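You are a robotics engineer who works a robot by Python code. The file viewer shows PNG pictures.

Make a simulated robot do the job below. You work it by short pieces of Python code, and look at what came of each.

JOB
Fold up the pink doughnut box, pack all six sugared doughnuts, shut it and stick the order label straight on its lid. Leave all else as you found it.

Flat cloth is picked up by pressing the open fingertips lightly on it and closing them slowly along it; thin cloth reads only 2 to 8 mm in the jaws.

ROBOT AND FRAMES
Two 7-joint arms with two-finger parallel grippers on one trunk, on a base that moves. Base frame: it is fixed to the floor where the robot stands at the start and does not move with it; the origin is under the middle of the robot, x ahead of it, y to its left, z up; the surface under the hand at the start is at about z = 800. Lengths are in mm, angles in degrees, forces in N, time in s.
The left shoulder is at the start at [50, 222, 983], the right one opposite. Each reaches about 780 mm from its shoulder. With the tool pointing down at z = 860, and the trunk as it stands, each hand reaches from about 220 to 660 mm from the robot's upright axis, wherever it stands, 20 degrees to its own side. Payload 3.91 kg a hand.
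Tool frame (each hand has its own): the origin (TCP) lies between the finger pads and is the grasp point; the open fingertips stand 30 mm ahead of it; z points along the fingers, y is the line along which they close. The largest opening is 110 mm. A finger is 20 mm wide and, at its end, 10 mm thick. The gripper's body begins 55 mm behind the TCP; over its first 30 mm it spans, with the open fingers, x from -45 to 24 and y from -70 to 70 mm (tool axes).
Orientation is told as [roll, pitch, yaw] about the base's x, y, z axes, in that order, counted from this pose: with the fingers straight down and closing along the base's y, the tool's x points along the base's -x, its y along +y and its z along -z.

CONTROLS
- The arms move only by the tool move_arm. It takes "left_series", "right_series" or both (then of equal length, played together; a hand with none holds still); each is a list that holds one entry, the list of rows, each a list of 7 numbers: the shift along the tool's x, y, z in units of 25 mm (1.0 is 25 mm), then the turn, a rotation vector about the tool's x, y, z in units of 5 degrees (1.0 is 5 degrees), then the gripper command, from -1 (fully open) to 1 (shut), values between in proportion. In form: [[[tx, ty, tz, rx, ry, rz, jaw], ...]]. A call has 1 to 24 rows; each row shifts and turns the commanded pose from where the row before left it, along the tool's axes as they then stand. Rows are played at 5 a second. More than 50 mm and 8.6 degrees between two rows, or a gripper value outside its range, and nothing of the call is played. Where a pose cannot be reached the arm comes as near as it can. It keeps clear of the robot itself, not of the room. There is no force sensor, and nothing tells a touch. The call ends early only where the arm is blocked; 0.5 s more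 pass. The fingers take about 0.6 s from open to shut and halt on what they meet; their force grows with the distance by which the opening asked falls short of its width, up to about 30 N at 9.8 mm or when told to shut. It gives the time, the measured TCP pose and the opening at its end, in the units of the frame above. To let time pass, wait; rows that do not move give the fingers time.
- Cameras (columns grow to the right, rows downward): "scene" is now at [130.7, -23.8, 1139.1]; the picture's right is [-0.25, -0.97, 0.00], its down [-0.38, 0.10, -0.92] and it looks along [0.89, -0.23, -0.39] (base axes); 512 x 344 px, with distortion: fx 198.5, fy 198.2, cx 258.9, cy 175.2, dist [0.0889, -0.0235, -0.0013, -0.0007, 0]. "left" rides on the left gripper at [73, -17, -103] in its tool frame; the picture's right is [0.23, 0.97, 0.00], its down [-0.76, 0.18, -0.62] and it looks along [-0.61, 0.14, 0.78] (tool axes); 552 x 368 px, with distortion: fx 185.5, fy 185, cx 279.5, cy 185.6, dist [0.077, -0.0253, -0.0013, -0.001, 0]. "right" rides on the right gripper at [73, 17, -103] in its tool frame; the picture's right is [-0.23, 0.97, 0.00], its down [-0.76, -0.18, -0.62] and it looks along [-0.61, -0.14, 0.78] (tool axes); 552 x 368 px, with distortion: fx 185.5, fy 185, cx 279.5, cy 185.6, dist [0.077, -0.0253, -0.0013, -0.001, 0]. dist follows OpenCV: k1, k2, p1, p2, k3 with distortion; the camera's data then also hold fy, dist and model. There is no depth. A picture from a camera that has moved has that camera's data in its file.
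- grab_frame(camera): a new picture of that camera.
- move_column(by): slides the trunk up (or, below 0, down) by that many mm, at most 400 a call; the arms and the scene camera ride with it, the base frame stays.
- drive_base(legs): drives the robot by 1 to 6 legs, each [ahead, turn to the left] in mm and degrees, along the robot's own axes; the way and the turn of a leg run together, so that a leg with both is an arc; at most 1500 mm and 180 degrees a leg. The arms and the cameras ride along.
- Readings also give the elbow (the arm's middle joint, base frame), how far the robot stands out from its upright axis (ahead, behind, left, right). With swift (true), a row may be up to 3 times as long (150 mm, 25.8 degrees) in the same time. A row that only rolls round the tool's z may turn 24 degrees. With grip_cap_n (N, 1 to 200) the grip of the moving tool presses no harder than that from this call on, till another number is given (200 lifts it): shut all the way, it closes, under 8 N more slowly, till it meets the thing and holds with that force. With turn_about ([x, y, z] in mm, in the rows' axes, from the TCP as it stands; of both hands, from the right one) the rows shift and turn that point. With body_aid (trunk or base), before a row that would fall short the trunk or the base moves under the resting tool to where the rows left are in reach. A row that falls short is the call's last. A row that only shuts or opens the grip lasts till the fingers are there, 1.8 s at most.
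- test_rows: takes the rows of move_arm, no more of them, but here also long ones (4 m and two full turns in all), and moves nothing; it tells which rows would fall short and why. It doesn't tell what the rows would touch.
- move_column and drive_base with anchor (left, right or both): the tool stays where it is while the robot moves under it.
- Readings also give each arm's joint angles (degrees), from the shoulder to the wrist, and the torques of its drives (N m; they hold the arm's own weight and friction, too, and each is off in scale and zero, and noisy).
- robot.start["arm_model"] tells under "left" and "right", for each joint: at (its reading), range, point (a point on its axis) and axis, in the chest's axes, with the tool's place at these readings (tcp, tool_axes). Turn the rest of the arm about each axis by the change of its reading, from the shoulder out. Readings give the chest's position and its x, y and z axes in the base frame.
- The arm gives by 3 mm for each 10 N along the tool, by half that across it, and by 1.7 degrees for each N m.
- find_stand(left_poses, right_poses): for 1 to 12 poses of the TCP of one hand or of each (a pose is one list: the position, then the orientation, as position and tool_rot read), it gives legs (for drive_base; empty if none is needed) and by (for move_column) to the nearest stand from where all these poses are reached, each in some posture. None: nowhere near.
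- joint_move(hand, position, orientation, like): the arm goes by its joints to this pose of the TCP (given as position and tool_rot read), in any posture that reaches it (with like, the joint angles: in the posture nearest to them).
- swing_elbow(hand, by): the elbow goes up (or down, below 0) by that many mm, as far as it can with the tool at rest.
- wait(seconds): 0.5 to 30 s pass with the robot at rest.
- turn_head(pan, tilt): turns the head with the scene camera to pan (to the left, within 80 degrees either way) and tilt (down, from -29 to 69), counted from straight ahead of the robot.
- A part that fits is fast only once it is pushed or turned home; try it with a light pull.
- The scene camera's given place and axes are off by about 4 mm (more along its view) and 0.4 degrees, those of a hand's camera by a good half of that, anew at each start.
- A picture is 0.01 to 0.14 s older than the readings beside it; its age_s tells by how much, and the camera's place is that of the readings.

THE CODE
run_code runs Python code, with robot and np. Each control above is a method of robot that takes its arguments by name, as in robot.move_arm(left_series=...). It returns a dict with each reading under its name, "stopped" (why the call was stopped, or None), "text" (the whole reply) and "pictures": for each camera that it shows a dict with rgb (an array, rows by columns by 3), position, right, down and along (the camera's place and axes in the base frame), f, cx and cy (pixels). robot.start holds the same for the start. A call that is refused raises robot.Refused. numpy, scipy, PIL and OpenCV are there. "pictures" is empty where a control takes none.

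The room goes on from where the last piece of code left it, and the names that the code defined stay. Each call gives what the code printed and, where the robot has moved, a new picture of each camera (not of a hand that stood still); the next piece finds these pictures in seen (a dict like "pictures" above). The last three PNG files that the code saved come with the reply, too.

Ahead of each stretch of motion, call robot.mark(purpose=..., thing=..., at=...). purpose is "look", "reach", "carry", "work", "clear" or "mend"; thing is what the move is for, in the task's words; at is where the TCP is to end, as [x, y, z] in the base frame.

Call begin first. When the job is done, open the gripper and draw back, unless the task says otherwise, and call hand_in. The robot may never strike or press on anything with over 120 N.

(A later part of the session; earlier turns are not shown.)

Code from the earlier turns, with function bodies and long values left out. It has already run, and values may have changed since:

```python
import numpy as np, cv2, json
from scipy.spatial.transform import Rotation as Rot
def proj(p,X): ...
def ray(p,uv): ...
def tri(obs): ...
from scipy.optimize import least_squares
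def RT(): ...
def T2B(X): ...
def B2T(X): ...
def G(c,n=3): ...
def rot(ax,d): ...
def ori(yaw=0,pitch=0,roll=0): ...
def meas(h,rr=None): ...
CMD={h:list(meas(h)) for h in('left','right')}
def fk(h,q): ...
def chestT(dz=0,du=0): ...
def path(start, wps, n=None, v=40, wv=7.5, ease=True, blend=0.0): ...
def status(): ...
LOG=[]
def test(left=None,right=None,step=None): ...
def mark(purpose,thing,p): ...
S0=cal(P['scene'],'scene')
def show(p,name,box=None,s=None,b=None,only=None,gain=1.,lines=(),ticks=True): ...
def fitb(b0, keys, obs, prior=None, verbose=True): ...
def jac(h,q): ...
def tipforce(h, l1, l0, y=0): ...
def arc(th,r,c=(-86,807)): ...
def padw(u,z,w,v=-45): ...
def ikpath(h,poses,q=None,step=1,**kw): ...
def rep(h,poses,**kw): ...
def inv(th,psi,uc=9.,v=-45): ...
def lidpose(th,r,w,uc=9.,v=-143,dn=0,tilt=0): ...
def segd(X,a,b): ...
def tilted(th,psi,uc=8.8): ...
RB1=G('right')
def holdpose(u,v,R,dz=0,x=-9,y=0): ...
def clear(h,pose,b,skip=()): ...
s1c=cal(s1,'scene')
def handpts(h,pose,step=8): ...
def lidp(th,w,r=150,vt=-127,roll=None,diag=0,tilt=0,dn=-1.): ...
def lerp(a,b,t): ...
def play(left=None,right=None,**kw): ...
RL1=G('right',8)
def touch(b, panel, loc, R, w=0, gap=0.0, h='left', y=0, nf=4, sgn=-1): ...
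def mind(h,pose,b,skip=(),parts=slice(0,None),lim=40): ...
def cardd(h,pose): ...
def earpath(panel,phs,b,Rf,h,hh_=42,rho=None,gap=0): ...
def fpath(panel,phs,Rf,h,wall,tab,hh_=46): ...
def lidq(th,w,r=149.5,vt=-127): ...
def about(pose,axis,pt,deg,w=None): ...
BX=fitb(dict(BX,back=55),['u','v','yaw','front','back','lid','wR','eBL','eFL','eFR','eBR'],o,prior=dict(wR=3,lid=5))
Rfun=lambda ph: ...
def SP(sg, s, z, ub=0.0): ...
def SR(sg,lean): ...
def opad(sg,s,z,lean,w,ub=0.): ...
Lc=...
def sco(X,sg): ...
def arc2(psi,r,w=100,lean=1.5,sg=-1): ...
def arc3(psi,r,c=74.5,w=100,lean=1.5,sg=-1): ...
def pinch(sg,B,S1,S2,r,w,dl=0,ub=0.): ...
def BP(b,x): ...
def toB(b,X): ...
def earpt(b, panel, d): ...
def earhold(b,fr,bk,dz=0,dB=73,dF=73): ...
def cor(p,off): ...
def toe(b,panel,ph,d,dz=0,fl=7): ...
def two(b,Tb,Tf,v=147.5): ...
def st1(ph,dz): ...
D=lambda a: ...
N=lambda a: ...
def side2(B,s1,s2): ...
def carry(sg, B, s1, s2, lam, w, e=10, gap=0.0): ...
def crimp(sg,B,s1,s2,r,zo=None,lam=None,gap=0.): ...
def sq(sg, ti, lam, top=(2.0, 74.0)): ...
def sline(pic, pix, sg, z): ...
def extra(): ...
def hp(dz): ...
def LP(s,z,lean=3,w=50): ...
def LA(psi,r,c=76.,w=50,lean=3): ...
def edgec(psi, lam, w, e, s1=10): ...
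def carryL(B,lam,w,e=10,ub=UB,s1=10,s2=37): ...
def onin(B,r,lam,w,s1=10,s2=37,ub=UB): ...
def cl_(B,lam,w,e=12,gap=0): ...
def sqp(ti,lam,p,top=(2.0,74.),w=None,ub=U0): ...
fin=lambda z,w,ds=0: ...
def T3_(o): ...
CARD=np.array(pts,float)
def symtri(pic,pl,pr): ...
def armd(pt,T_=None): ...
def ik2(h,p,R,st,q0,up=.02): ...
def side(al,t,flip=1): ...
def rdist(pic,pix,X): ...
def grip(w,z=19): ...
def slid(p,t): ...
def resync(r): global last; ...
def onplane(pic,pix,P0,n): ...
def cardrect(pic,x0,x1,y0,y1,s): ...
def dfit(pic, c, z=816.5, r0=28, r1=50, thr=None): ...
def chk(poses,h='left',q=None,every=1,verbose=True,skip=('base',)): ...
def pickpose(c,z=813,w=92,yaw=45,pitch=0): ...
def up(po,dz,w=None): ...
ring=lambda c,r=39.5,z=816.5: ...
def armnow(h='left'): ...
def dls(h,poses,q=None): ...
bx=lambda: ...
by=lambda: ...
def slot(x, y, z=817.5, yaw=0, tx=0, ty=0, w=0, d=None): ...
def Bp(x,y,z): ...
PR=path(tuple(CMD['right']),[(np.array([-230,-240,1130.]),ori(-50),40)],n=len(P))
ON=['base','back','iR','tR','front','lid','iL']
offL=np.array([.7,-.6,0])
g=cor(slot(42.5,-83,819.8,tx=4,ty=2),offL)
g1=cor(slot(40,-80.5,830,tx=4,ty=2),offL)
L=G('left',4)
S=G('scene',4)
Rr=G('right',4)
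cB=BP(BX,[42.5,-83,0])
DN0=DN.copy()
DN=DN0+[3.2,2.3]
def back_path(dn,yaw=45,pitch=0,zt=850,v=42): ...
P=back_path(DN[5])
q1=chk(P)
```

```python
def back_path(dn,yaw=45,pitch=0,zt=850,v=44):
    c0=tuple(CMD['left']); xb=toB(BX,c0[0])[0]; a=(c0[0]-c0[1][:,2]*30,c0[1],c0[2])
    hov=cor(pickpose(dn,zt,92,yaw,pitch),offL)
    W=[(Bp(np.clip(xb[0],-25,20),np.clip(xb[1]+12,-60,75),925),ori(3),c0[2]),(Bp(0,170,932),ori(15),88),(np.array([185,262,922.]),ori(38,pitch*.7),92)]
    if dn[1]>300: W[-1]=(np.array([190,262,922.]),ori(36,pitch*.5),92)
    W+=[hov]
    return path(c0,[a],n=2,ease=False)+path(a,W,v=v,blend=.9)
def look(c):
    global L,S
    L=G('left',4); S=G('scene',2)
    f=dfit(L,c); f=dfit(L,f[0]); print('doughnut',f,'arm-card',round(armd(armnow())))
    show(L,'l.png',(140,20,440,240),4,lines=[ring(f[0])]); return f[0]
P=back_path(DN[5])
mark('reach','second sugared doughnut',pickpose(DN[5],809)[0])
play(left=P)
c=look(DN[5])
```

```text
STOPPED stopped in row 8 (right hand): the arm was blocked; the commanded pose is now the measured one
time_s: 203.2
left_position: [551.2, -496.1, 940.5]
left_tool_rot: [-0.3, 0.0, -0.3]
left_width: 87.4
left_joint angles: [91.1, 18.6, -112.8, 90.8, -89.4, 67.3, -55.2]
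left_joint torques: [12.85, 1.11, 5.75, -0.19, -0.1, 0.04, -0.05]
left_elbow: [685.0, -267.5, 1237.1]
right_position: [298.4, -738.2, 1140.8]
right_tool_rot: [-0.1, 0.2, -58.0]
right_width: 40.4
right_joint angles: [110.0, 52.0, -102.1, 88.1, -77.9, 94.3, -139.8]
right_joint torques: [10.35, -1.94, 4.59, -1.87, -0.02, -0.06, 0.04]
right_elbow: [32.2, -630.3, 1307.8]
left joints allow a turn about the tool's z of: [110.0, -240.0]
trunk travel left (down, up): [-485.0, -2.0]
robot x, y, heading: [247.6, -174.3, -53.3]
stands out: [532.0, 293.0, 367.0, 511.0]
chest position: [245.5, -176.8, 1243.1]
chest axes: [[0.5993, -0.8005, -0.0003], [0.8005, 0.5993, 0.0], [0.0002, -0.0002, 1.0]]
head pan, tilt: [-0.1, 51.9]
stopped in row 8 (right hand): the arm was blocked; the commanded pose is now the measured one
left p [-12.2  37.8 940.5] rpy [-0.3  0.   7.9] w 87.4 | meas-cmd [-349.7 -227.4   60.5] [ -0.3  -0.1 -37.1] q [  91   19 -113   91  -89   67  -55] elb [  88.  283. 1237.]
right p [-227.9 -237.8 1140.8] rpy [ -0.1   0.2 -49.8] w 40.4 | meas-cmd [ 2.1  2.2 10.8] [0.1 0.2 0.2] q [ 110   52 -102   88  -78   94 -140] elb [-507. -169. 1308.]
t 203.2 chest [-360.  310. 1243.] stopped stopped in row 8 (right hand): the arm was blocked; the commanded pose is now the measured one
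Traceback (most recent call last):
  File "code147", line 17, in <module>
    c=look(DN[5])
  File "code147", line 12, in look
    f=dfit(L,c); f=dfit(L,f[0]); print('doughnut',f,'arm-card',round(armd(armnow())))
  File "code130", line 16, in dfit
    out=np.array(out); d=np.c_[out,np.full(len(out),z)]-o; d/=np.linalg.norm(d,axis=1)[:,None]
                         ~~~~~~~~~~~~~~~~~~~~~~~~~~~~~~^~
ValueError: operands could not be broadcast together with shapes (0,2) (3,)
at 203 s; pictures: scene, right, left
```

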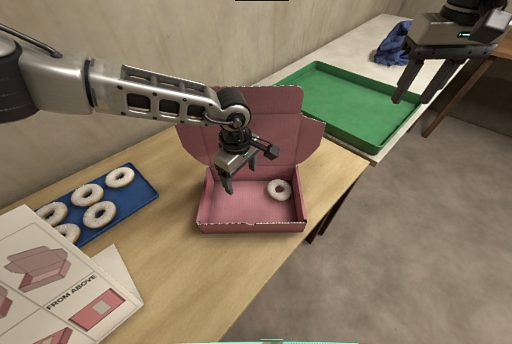

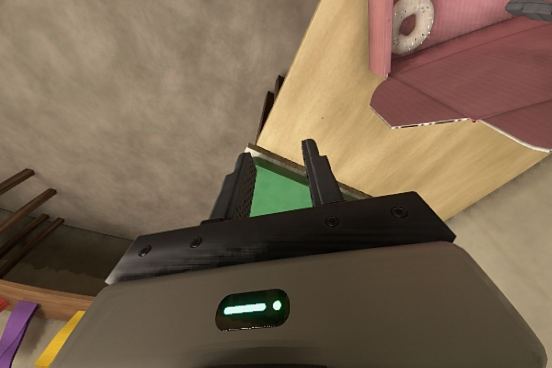

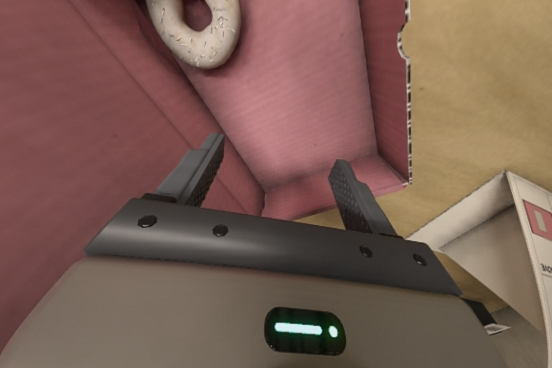

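```python
print([(l['time_s'],round(l['chest position'][2])) for l in LOG])
print([ (l['time_s'],l['stopped']) for l in LOG if l['stopped']])
print(robot.start['text'][:3000])
S=G('scene',4); show(S,'s.png',None,2.4,BX,lines=[CARD[::40]][:0])
```

```text
[(16.5, 982), (21.5, 983), (23.3, 983), (24.8, 983), (26.6, 983), (28.3, 983), (29.7, 983), (31.0, 983), (32.3, 983), (33.6, 983), (35.1, 983), (36.0, 984), (37.9, 984), (39.3, 984), (41.4, 982), (43.4, 984), (45.8, 982), (50.9, 982), (54.9, 982), (58.4, 982), (61.8, 984), (64.3, 982), (68.1, 984), (70.8, 983), (73.0, 982), (74.5, 983), (78.0, 982), (80.3, 985), (83.7, 982), (86.2, 983), (89.5, 982), (92.3, 981), (95.3, 986), (98.4, 986), (100.6, 981), (101.9, 985), (104.4, 983), (107.2, 983), (110.8, 982), (112.9, 982), (115.6, 984), (117.9, 982), (120.4, 982), (122.7, 982), (125.0, 984), (126.7, 984), (127.3, 984), (127.8, 984), (129.7, 985), (134.3, 981), (137.7, 981), (141.4, 982), (144.4, 981), (149.1, 985), (150.7, 986), (153.7, 984), (157.9, 984), (160.7, 984), (161.4, 984), (163.1, 984), (166.7, 984), (170.2, 983), (173.5, 984), (177.1, 1237), (185.6, 1237), (187.3, 1236), (190.7, 1238), (194.1, 1238), (196.5, 1234), (196.5, 1234), (198.7, 1235), (200.4, 1235), (203.2, 1243)]
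[(196.5, 'stopped in row 10 (right hand): the arm was blocked; the commanded pose is now the measured one'), (196.5, 'stopped in row 10 (right hand): the arm was blocked; the commanded pose is now the measured one'), (203.2, 'stopped in row 8 (right hand): the arm was blocked; the commanded pose is now the measured one')]
time_s: 0.0
left_position: [402.1, 28.2, 1080.8]
left_tool_rot: [-0.1, 0.0, 0.1]
left_width: 110.0
left_joint angles: [121.4, 11.7, -77.6, 72.7, -63.6, 115.2, -109.5]
left_joint torques: [10.79, 2.19, 4.37, -1.74, -0.07, 0.03, -0.04]
left_elbow: [302.4, 263.2, 1142.7]
right_position: [373.1, -230.1, 1108.5]
right_tool_rot: [0.0, 0.0, 0.0]
right_width: 110.0
right_joint angles: [-17.3, 145.2, 45.8, 87.2, -37.5, 102.7, -145.0]
right_joint torques: [6.31, 4.59, 2.3, -4.48, -0.02, -0.11, 0.06]
right_elbow: [140.2, -378.5, 1222.4]
trunk travel left (down, up): [-225.0, 257.0]
robot x, y, heading: [1.0, 0.8, 0.2]
stands out: [448.0, 293.0, 331.0, 455.0]
chest position: [-0.0, -0.4, 983.4]
chest axes: [[1.0, 0.0, 0.0], [0.0, 1.0, 0.0], [0.0, 0.0, 1.0]]
head pan, tilt: [-14.7, 22.9]
at 203 s; pictures: s.png
```

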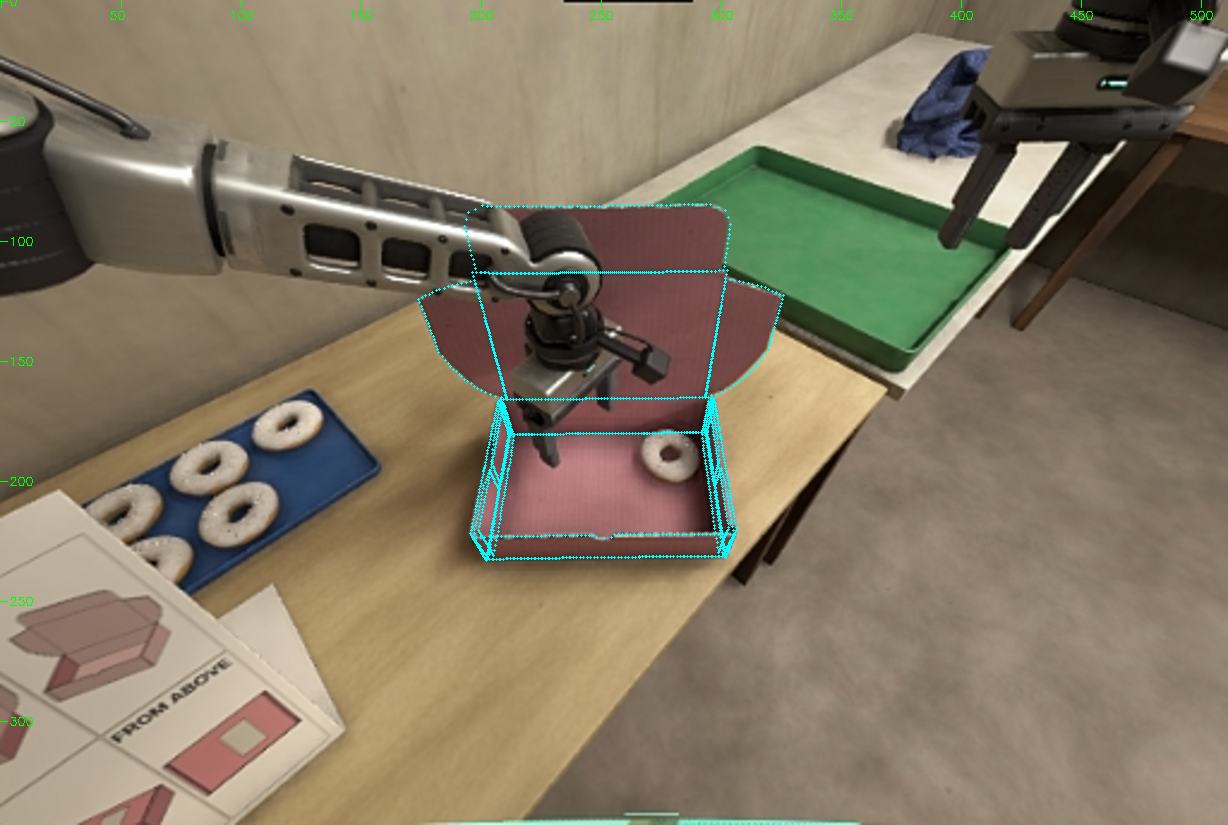

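```python
def postures(p,R,dz,j3s=(-100,-112,-122,-135)):
    c,Rc=chestT(dz); pl=Rc.T@(np.array(p)-c); Rl=Rc.T@R; out=[]
    for j3 in j3s:
        def f(q):
            a,b,_=fk('left',q); return np.r_[a-pl,np.degrees(Rot.from_matrix(b@Rl.T).as_rotvec())*3,(q[2]-j3)]
        q=least_squares(f,np.array([85,55,j3,70,-80,55,-80.])).x; pt=fk('left',q)[2]@Rc.T+c
        out.append((j3,round(pt[3][2]),round(armd(pt))))
    return out
for dz in (-5,-25,-35,-50):
    print('chest',1243+dz)
    for i in (0,1,3,4,5):
        po=pickpose(DN[i],809); print('  D',i,postures(po[0],po[1],dz))
```

```text
chest 1238
  D 0 [(-100, 1208, 38), (-112, 1213, 41), (-122, 1218, 44), (-135, 1226, 47)]
  D 1 [(-100, 1188, 42), (-112, 1200, 48), (-122, 1211, 54), (-135, 1226, 60)]
  D 3 [(-100, 1178, 56), (-112, 1187, 65), (-122, 1195, 71), (-135, 1205, 79)]
  D 4 [(-100, 1167, 53), (-112, 1179, 65), (-122, 1188, 72), (-135, 1200, 81)]
  D 5 [(-100, 1151, 37), (-112, 1161, 47), (-122, 1169, 55), (-135, 1178, 64)]
chest 1218
  D 0 [(-100, 1196, 32), (-112, 1200, 34), (-122, 1203, 36), (-135, 1209, 40)]
  D 1 [(-100, 1177, 36), (-112, 1188, 43), (-122, 1199, 48), (-135, 1214, 55)]
  D 3 [(-100, 1169, 50), (-112, 1178, 58), (-122, 1186, 65), (-135, 1197, 73)]
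  D 4 [(-100, 1158, 44), (-112, 1171, 57), (-122, 1181, 68), (-135, 1194, 77)]
  D 5 [(-100, 1144, 32), (-112, 1156, 43), (-122, 1165, 53), (-135, 1176, 63)]
chest 1208
  D 0 [(-100, 1189, 28), (-112, 1192, 30), (-122, 1195, 32), (-135, 1200, 34)]
  D 1 [(-100, 1171, 33), (-112, 1182, 40), (-122, 1192, 45), (-135, 1207, 52)]
  D 3 [(-100, 1164, 46), (-112, 1173, 54), (-122, 1181, 61), (-135, 1193, 70)]
  D 4 [(-100, 1154, 40), (-112, 1166, 53), (-122, 1177, 63), (-135, 1190, 75)]
  D 5 [(-100, 1140, 28), (-112, 1153, 41), (-122, 1162, 50), (-135, 1174, 61)]
chest 1193
  D 0 [(-100, 1178, 23), (-112, 1180, 24), (-122, 1182, 25), (-135, 1186, 27)]
  D 1 [(-100, 1161, 28), (-112, 1172, 35), (-122, 1182, 40), (-135, 1197, 48)]
  D 3 [(-100, 1155, 39), (-112, 1165, 47), (-122, 1173, 54), (-135, 1185, 64)]
  D 4 [(-100, 1146, 32), (-112, 1159, 45), (-122, 1170, 55), (-135, 1184, 69)]
  D 5 [(-100, 1134, 22), (-112, 1147, 35), (-122, 1158, 45), (-135, 1171, 57)]
at 203 s; pictures: none, as the robot has not moved
```

```python
mark('mend','trunk off its top stop after a blocked call',meas('left')[0])
r_=robot.move_column(by=-28,anchor='left'); resync(r_); status(); offL=np.zeros(3); offR=np.zeros(3)
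c0=tuple(CMD['left'])
W=[(Bp(0,170,934),ori(17),90),(np.array([185,262,922.]),ori(38),92),pickpose(DN[5],850,92)]
P=path(c0,W,v=42,blend=.9); q1=chk(P,every=3)
mark('reach','second sugared doughnut',pickpose(DN[5],809)[0])
if play(left=P): c=look(DN[5])
```

```text
robot T [-358.  313.    0.] -45.1 stands out [531.0, 293.0, 367.0, 511.0] trunk [-484.0, -1.0] the arm was blocked (the scanner: something stands in the trunk's way); the commanded pose is now the measured one
left p [-13.1  37.4 942.1] rpy [-0.3  0.   7.9] w 87.4 | meas-cmd [0. 0. 0.] [0. 0. 0.] q [  91   19 -113   91  -89   68  -55] elb [  90.  286. 1240.]
right p [-227.8 -237.6 1141. ] rpy [ -0.1   0.2 -49.8] w 40.4 | meas-cmd [0. 0. 0.] [0. 0. 0.] q [ 110   52 -102   88  -78   94 -140] elb [-507. -170. 1305.]
t 203.8 chest [-360.  311. 1244.] stopped the arm was blocked (the scanner: something stands in the trunk's way); the commanded pose is now the measured one
0 [ -3.  50. 941.] q [  92   22 -113   94  -90   67  -54] elb [  98.  297. 1243.] armcard,handcard,armbox,handbox,jmargin,reach (138, 258, 50, 32, 34, 430)
3 [ 70. 136. 935.] q [  94   40 -118  103  -93   65  -57] elb [ 128.  390. 1249.] armcard,handcard,armbox,handbox,jmargin,reach (114, 170, 64, 31, 29, 398)
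6 [151. 225. 926.] q [  95   58 -121  102  -93   63  -60] elb [ 127.  481. 1248.] armcard,handcard,armbox,handbox,jmargin,reach (77, 97, 111, 74, 26, 401)
9 [253. 263. 903.] q [  90   58 -120   79  -84   60  -74] elb [ 126.  482. 1233.] armcard,handcard,armbox,handbox,jmargin,reach (92, 124, 151, 84, 27, 477)
12 [338. 265. 880.] q [  79   45 -115   42  -70   63  -95] elb [ 126.  416. 1194.] armcard,handcard,armbox,handbox,jmargin,reach (81, 180, 193, 140, 32, 560)
min [ 74  93  50  31  25 394] maxreach 560
left p [340.4 265.3 883.3] rpy [ 0.1  0.3 45. ] w 91.5 | meas-cmd [2.2 0.7 3.3] [-0.1  0.3 -0. ] q [  79   44 -113   41  -71   64  -96] elb [ 127.  415. 1192.]
right p [-227.8 -237.6 1140.8] rpy [ -0.1   0.2 -49.8] w 40.4 | meas-cmd [ 0.   0.  -0.2] [0. 0. 0.] q [ 110   52 -102   88  -78   94 -140] elb [-507. -170. 1305.]
t 206.9 chest [-360.  311. 1244.] stopped None
doughnut (array([338.3, 263.2]), np.float64(79.4), 60, np.float64(0.9)) arm-card 80
at 207 s; pictures: scene, left, l.png
```

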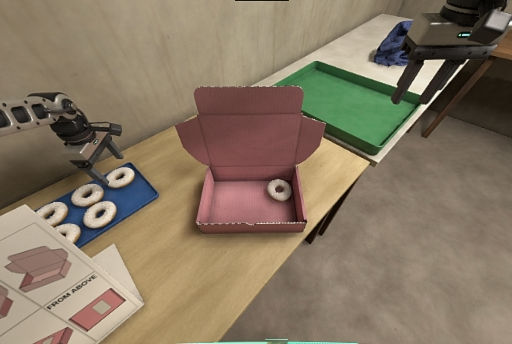

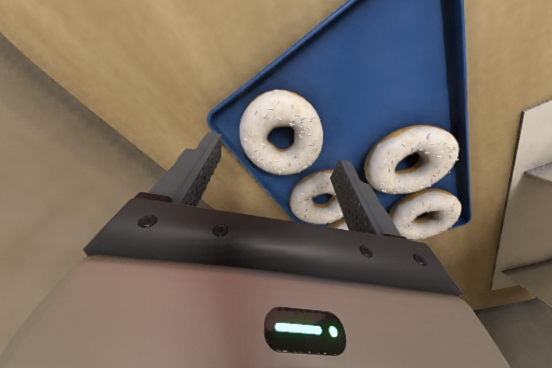

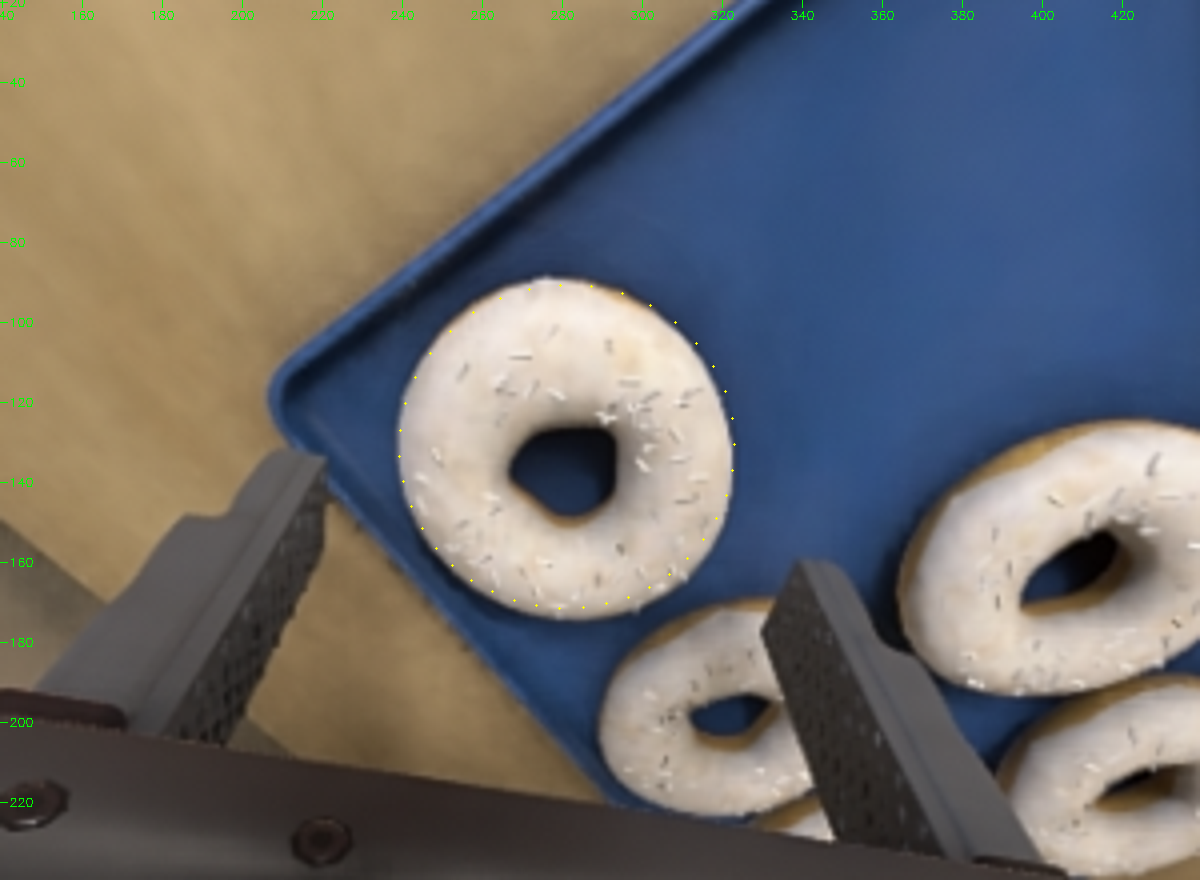

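```python
pics={k:v for k,v in globals().items() if isinstance(v,dict) and 'rgb' in v}
for k,v in pics.items(): print(k,v['rgb'].shape,B2T(v['position']).round(),(np.array(v['along'])@RT()).round(2))
for l in LOG[-14:]: print(l['time_s'],l['stands out'],l['robot x, y, heading'],l['trunk travel left (down, up)'],l['chest position'])
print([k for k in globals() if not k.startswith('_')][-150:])
```

```text
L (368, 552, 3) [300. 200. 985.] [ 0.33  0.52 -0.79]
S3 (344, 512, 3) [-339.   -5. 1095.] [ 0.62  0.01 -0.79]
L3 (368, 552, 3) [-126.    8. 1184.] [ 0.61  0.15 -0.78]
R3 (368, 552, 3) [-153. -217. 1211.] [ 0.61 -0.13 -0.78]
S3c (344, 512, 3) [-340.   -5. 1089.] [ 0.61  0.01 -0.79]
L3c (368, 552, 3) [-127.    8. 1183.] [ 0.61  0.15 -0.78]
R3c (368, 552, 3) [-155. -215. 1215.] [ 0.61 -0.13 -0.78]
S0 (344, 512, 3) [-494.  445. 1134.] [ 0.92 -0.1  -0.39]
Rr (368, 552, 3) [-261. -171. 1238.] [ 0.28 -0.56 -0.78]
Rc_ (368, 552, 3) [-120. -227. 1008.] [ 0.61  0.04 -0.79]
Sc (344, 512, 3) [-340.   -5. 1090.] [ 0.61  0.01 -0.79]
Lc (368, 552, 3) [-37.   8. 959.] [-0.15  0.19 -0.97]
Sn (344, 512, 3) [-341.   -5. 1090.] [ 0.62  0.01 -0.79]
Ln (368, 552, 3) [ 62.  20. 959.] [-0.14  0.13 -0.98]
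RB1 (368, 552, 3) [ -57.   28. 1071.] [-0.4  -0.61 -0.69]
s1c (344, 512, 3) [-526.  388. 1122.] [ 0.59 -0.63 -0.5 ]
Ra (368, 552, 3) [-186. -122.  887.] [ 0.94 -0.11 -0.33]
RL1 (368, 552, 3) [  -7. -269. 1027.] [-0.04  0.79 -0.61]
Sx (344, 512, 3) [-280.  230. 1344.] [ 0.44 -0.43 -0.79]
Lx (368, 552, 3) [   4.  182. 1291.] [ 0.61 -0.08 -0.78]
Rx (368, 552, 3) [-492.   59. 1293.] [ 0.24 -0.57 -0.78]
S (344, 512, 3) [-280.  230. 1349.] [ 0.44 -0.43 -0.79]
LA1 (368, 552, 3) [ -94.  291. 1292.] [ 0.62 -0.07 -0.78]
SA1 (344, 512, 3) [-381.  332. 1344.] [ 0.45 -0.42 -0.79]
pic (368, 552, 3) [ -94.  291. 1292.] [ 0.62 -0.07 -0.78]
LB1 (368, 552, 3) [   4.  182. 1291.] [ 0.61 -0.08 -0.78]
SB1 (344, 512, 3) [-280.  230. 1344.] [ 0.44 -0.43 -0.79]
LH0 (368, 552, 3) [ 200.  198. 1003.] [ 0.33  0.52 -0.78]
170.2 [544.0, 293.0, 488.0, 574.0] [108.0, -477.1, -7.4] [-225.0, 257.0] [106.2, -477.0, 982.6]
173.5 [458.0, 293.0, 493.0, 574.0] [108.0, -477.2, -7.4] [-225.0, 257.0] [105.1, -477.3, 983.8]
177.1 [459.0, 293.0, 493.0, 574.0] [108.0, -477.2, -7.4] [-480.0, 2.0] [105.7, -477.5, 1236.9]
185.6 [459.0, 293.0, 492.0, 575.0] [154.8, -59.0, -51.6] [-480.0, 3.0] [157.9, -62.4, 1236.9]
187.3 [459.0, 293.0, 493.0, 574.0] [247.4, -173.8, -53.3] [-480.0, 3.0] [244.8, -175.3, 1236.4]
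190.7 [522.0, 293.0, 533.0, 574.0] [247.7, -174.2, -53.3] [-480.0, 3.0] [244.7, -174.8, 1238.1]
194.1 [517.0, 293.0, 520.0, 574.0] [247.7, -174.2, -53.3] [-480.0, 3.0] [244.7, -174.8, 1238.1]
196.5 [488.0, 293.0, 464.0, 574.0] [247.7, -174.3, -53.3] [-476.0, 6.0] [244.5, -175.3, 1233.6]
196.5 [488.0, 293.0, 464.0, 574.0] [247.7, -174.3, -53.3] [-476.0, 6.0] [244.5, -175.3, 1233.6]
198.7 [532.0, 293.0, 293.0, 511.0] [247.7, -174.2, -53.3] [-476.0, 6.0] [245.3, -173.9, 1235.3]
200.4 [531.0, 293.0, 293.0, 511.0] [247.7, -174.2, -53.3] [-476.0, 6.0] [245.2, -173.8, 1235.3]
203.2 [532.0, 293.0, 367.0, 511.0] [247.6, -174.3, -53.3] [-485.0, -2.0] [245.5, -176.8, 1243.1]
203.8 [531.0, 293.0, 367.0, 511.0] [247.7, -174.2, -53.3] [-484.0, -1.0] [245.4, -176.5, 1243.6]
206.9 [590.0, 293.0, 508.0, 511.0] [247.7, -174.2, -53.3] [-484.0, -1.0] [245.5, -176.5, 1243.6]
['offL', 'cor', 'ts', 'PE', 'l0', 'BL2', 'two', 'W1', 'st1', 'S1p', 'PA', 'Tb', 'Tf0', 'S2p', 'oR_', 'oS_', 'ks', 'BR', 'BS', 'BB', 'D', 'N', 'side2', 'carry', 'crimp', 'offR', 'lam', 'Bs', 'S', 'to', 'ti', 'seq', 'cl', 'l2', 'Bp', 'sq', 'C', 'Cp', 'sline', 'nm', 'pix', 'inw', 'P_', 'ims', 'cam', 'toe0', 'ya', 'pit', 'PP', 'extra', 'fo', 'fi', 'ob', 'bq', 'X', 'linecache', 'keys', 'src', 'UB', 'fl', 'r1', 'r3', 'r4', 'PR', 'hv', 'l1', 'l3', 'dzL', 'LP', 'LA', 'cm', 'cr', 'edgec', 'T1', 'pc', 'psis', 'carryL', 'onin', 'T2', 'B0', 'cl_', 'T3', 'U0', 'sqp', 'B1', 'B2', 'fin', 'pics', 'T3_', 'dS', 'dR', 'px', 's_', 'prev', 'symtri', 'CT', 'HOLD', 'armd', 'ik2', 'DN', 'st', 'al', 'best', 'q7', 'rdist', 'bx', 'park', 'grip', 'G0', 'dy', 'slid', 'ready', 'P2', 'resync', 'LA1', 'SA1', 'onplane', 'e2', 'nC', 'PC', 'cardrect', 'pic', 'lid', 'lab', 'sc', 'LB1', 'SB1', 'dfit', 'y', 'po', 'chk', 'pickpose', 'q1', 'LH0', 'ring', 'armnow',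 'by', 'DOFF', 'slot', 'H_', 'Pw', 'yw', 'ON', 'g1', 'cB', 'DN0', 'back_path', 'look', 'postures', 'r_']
at 207 s; pictures: none, as the robot has not moved
```

```python
show(RL1,'a.png',None,2,gain=1.3); show(RB1,'b.png',None,2,gain=1.3); show(Lc,'c.png',None,2,gain=1.3)
print(robot.start['arm_model'].keys())
print({k:v for k,v in robot.start.items() if k not in('pictures','text','arm_model')}.keys())
```

```text
dict_keys(['left', 'right'])
dict_keys(['stopped', 'time_s', 'left_position', 'left_tool_rot', 'left_width', 'left_joint angles', 'left_joint torques', 'left_elbow', 'right_position', 'right_tool_rot', 'right_width', 'right_joint angles', 'right_joint torques', 'right_elbow', 'trunk travel left (down, up)', 'robot x, y, heading', 'stands out', 'chest position', 'chest axes', 'head pan, tilt'])
at 207 s; pictures: a.png, b.png, c.png
```

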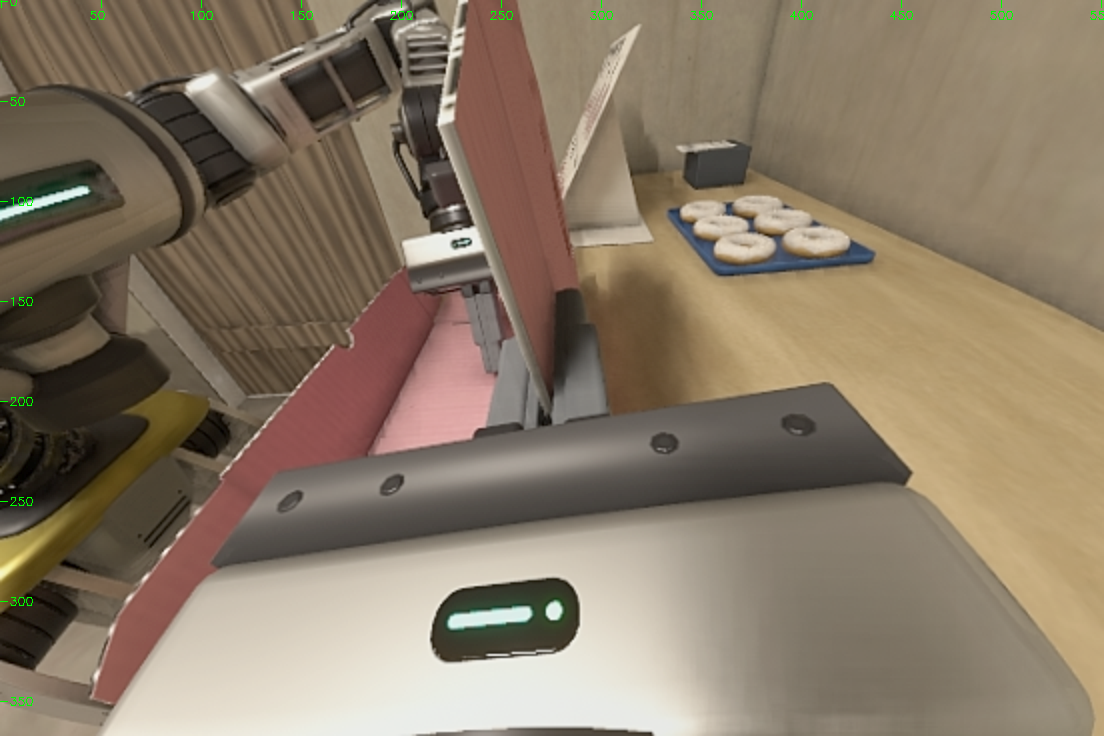

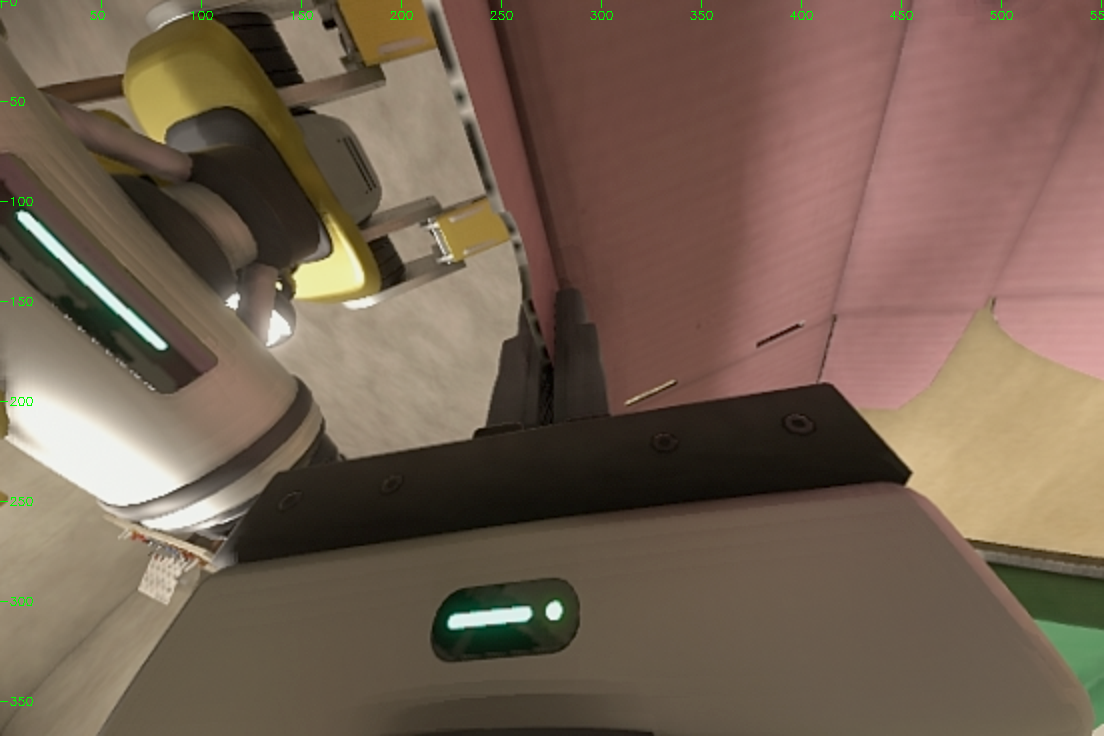

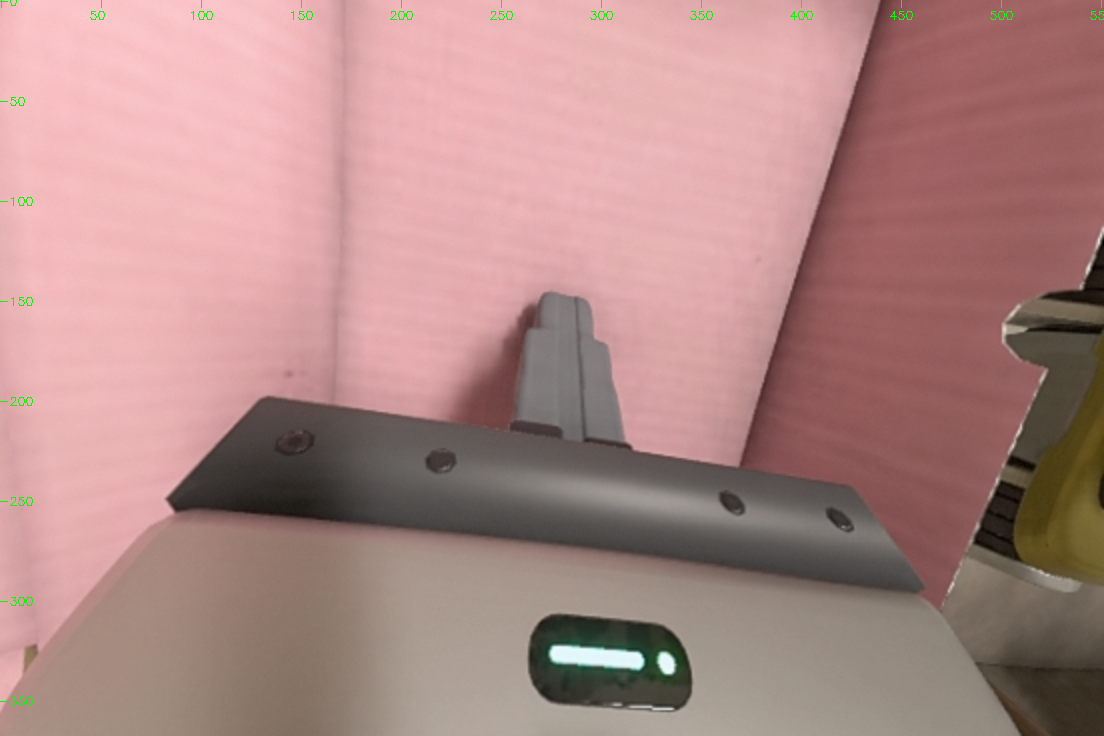

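```python
def vcam(h,pose):
    ref=G(h,1); p,R,w=meas(h); out=dict(ref)
    A=RT()@pose[1]@R.T@RT().T
    out['position']=T2B(pose[0])+A@(np.array(ref['position'])-T2B(p))
    for k in('right','down','along'): out[k]=A@np.array(ref[k])
    return out
for yw in (45,60,75,90):
    for p_ in ((-228,-238,1141),(-200,-250,1141)):
        vc=vcam('right',(np.array(p_,float),ori(yw),40))
        print(yw,p_,B2T(vc['position']).round(),proj(vc,T2B([[-220,330,800],[-220,230,800],[-359,314,850],[-220,430,800]])).round())
PR=path(tuple(CMD['right']),[(CMD['right'][0],ori(60),40)]); print(dls('right',PR)[-1][0].round())
# size of the hip block from the two old views
print(LOG[10]['robot x, y, heading'],B2T(LOG[10]['chest position']))
```

```text
45 (-228, -238, 1141) [-292. -278. 1248.] [[436. 191.]
 [415. 177.]
 [503. 165.]
 [455. 204.]]
45 (-200, -250, 1141) [-264. -290. 1248.] [[448. 187.]
 [427. 172.]
 [519. 158.]
 [466. 200.]]
60 (-228, -238, 1141) [-279. -293. 1248.] [[389. 216.]
 [376. 200.]
 [444. 204.]
 [401. 229.]]
60 (-200, -250, 1141) [-251. -305. 1248.] [[399. 214.]
 [386. 198.]
 [457. 201.]
 [411. 228.]]
75 (-228, -238, 1141) [-263. -305. 1248.] [[348. 231.]
 [340. 215.]
 [394. 228.]
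 [355. 244.]]
75 (-200, -250, 1141) [-235. -317. 1248.] [[356. 230.]
 [349. 214.]
 [404. 228.]
 [363. 244.]]
90 (-228, -238, 1141) [-245. -312. 1248.] [[310. 238.]
 [306. 222.]
 [350. 243.]
 [313. 252.]]
90 (-200, -250, 1141) [-217. -324. 1248.] [[317. 239.]
 [314. 223.]
 [358. 244.]
 [320. 253.]]
[ 100.   53.  -87.   89.  -84.  100. -248.]
[108.0, -477.2, -7.4] [-456.04   -7.45  983.2 ]
at 207 s; pictures: none, as the robot has not moved
```

```python
A0=np.array([-455.5,-7.5,0]); 
def rb(a,l,z): return A0+rot('z',.8)@np.array([a,l,0])+[0,0,z]
ls=[np.array([rb(0,0,200),rb(0,0,1000)])]
for z in (400,500,600,700,800): ls.append(np.array([rb(70,-100,z),rb(70,100,z),rb(-70,100,z)]))
show(RL1,'a.png',(0,80,160,320),5,gain=1.8,lines=ls); show(RB1,'b.png',(0,0,240,220),5,gain=1.8,lines=ls)
for z in (400,500,600,700,800): print(z,proj(RL1,T2B([rb(70,-100,z),rb(70,100,z)])).round(),proj(RB1,T2B([rb(70,-100,z),rb(70,100,z)])).round())
```

```text
400 [[157. 339.]
 [186. 267.]] [[265.  89.]
 [245.  12.]]
500 [[137. 326.]
 [175. 251.]] [[254.  99.]
 [227.  13.]]
600 [[112. 310.]
 [161. 231.]] [[239. 110.]
 [203.  14.]]
700 [[ 78. 287.]
 [143. 207.]] [[220. 125.]
 [168.  15.]]
800 [[ 29. 255.]
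 [120. 176.]] [[194. 145.]
 [117.  17.]]
at 207 s; pictures: a.png, b.png
```

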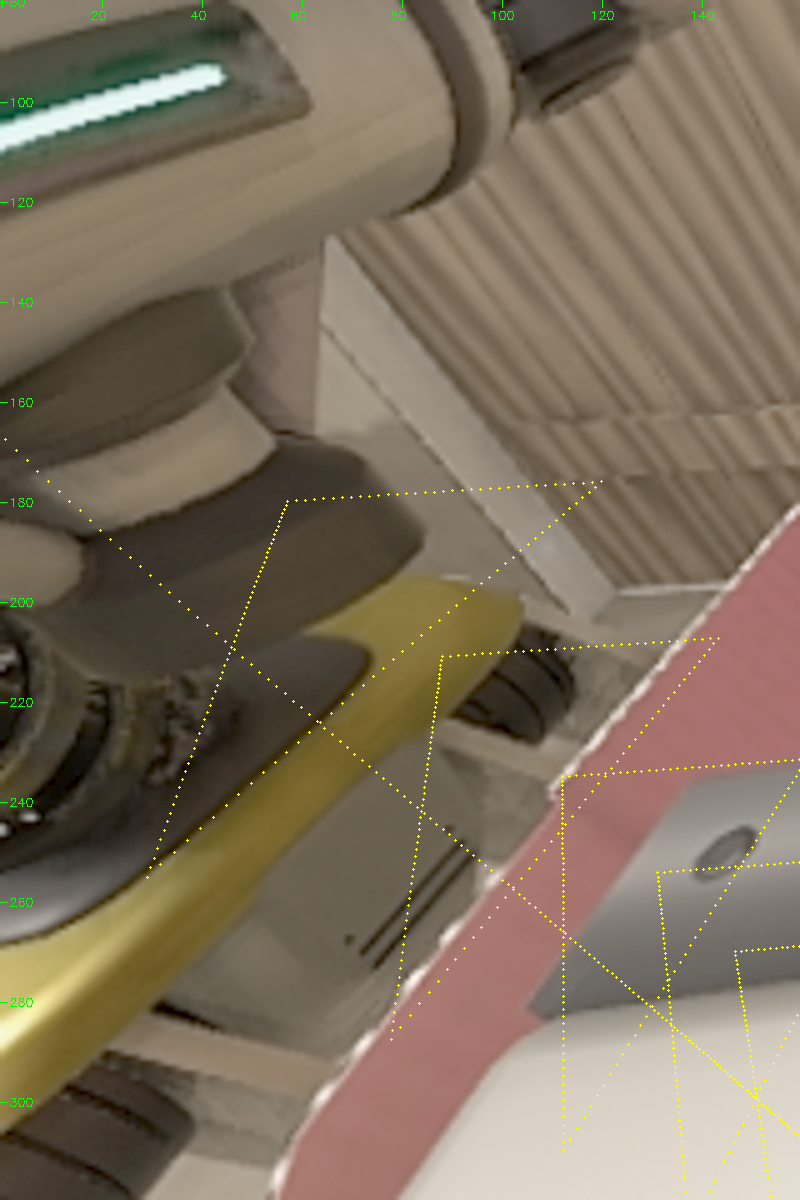

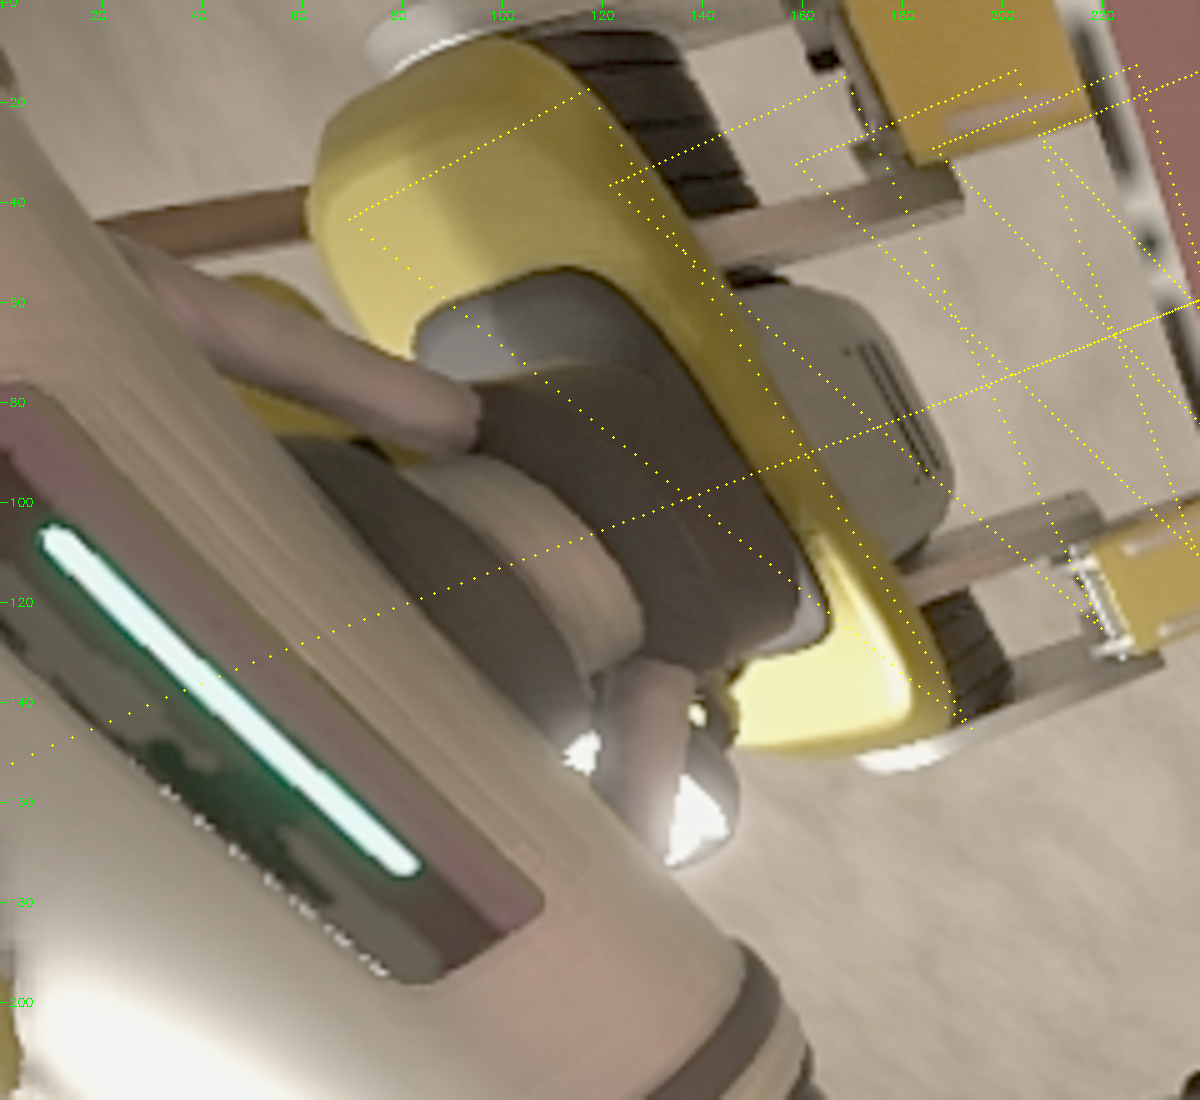

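```python
for nm,a,b_ in (('left hip motor front',(112,214),(143,24)),('left motor outer front',(112,210),(136,9)),('right hip motor',(30,303),(195,128)),('yellow left tip',(103,200),(103,8)),('yellow left top',(85,195),(64,35)),('grey left corner',(73,211),(116,54)),('dark block left',(84,188),(124,74)),('vent left',(92,248),(171,68)),('vent right',(73,272),(186,95))):
    X,e=tri([(RL1,np.array(a,float)),(RB1,np.array(b_,float))]); X=B2T(X); r_=rot('z',-.8)@(X-A0)
    now=np.array([-358.5,313,0])+rot('z',-45.1)@r_+[0,0,1240-983]
    print(nm,'ahead,left,z',r_.round(),'now T',now.round(),e)
```

```text
left hip motor front ahead,left,z [-28. 108. 674.] now T [-301.  409.  931.] [array([1. , 0.2]), array([-0.9,  0.6])]
left motor outer front ahead,left,z [-43. 132. 665.] now T [-295.  436.  922.] [array([3.5, 0.7]), array([-3.1,  2.2])]
right hip motor ahead,left,z [ -42. -109.  669.] now T [-465.  265.  926.] [array([-2.4, -0.2]), array([ 1. , -0.6])]
yellow left tip ahead,left,z [-70. 146. 698.] now T [-305.  466.  955.] [array([-1.6, -0.5]), array([ 1.6, -0.8])]
yellow left top ahead,left,z [-77. 116. 763.] now T [-331.  449. 1020.] [array([-12.9,  -6.8]), array([17.4, -4.2])]
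grey left corner ahead,left,z [-74.  76. 726.] now T [-357.  419.  983.] [array([-2.2, -0.6]), array([ 1.8, -0.9])]
dark block left ahead,left,z [ 44.  40. 818.] now T [-299.  310. 1075.] [array([-3.4, -1.3]), array([ 3. , -1.6])]
vent left ahead,left,z [-50.  30. 637.] now T [-372.  370.  894.] [array([-0.7, -0.1]), array([ 0.4, -0.2])]
vent right ahead,left,z [-46. -31. 637.] now T [-413.  323.  894.] [array([-1.5, -0.1]), array([ 0.8, -0.5])]
at 207 s; pictures: none, as the robot has not moved
```

```python
def onlat(pic,uv,lat):
    o=rot('z',-.8)@(B2T(pic['position'])-A0); d=rot('z',-.8)@(ray(pic,uv)[0]@RT()); return (o+d*(lat-o[1])/d[1]).round()
for lat in (65,75,85):
    print(lat,'R inner plate',[onlat(RB1,u,-lat) for u in ((181,117),(216,101))],'RL1',[onlat(RL1,u,-lat) for u in((28,285),(64,297))],'L inner RL1',[onlat(RL1,u,lat) for u in((88,225),(111,234))])
for lat in (135,145,155): print(lat,'R outer plate',[onlat(RB1,u,-lat) for u in ((190,147),(230,131))],'L outer RL1',[onlat(RL1,u,lat) for u in((104,200),(130,212))])
# symmetric pairs in the one picture
o=rot('z',-.8)@(B2T(RB1['position'])-A0)
for nm,ul,ur in (('inner plate end',(191,38),(217,101)),('knee cover inner back',(183,32),(217,108)),('knee cover inner front',(218,22),(243,98)),('plate start',(139,50),(181,117))):
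    dl,dr=[rot('z',-.8)@(ray(RB1,u)[0]@RT()) for u in(ul,ur)]; M=np.diag([1,-1,1.])
    t,res,_,_=np.linalg.lstsq(np.c_[dl,-M@dr],M@o-o,rcond=None); print(nm,(o+dl*t[0]).round(),np.sqrt(res).round())
for k in ('S0','s1c','Sx','Rx'): print(k)
show(S0,'a.png',None,2.4,gain=1.6); show(s1c,'b.png',None,2.4,gain=1.6); show(RB1,'c.png',(130,0,290,160),6,gain=1.5)
```

```text
65 R inner plate [array([-23., -65., 712.]), array([ 12., -65., 607.])] RL1 [array([-102.,  -65.,  651.]), array([-68., -65., 592.])] L inner RL1 [array([-54.,  65., 684.]), array([-21.,  65., 644.])]
75 R inner plate [array([-67., -75., 675.]), array([-28., -75., 558.])] RL1 [array([-75., -75., 670.]), array([-43., -75., 614.])] L inner RL1 [array([-69.,  75., 673.]), array([-35.,  75., 633.])]
85 R inner plate [array([-112.,  -85.,  637.]), array([-69., -85., 509.])] RL1 [array([-48., -85., 688.]), array([-18., -85., 635.])] L inner RL1 [array([-83.,  85., 663.]), array([-49.,  85., 621.])]
135 R outer plate [array([ -24., -135.,  736.]), array([  54., -135.,  654.])] L outer RL1 [array([-52., 135., 704.]), array([-11., 135., 653.])]
145 R outer plate [array([ -49., -145.,  716.]), array([  33., -145.,  629.])] L outer RL1 [array([-64., 145., 696.]), array([-22., 145., 644.])]
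155 R outer plate [array([ -75., -155.,  696.]), array([  13., -155.,  603.])] L outer RL1 [array([-76., 155., 688.]), array([-34., 155., 635.])]
inner plate end [-18.  75. 559.] [4.]
knee cover inner back [ -5.  86. 595.] [0.]
knee cover inner front [ 48.  88. 517.] [3.]
plate start [-66.  74. 682.] [5.]
S0
s1c
Sx
Rx
at 207 s; pictures: a.png, b.png, c.png
```

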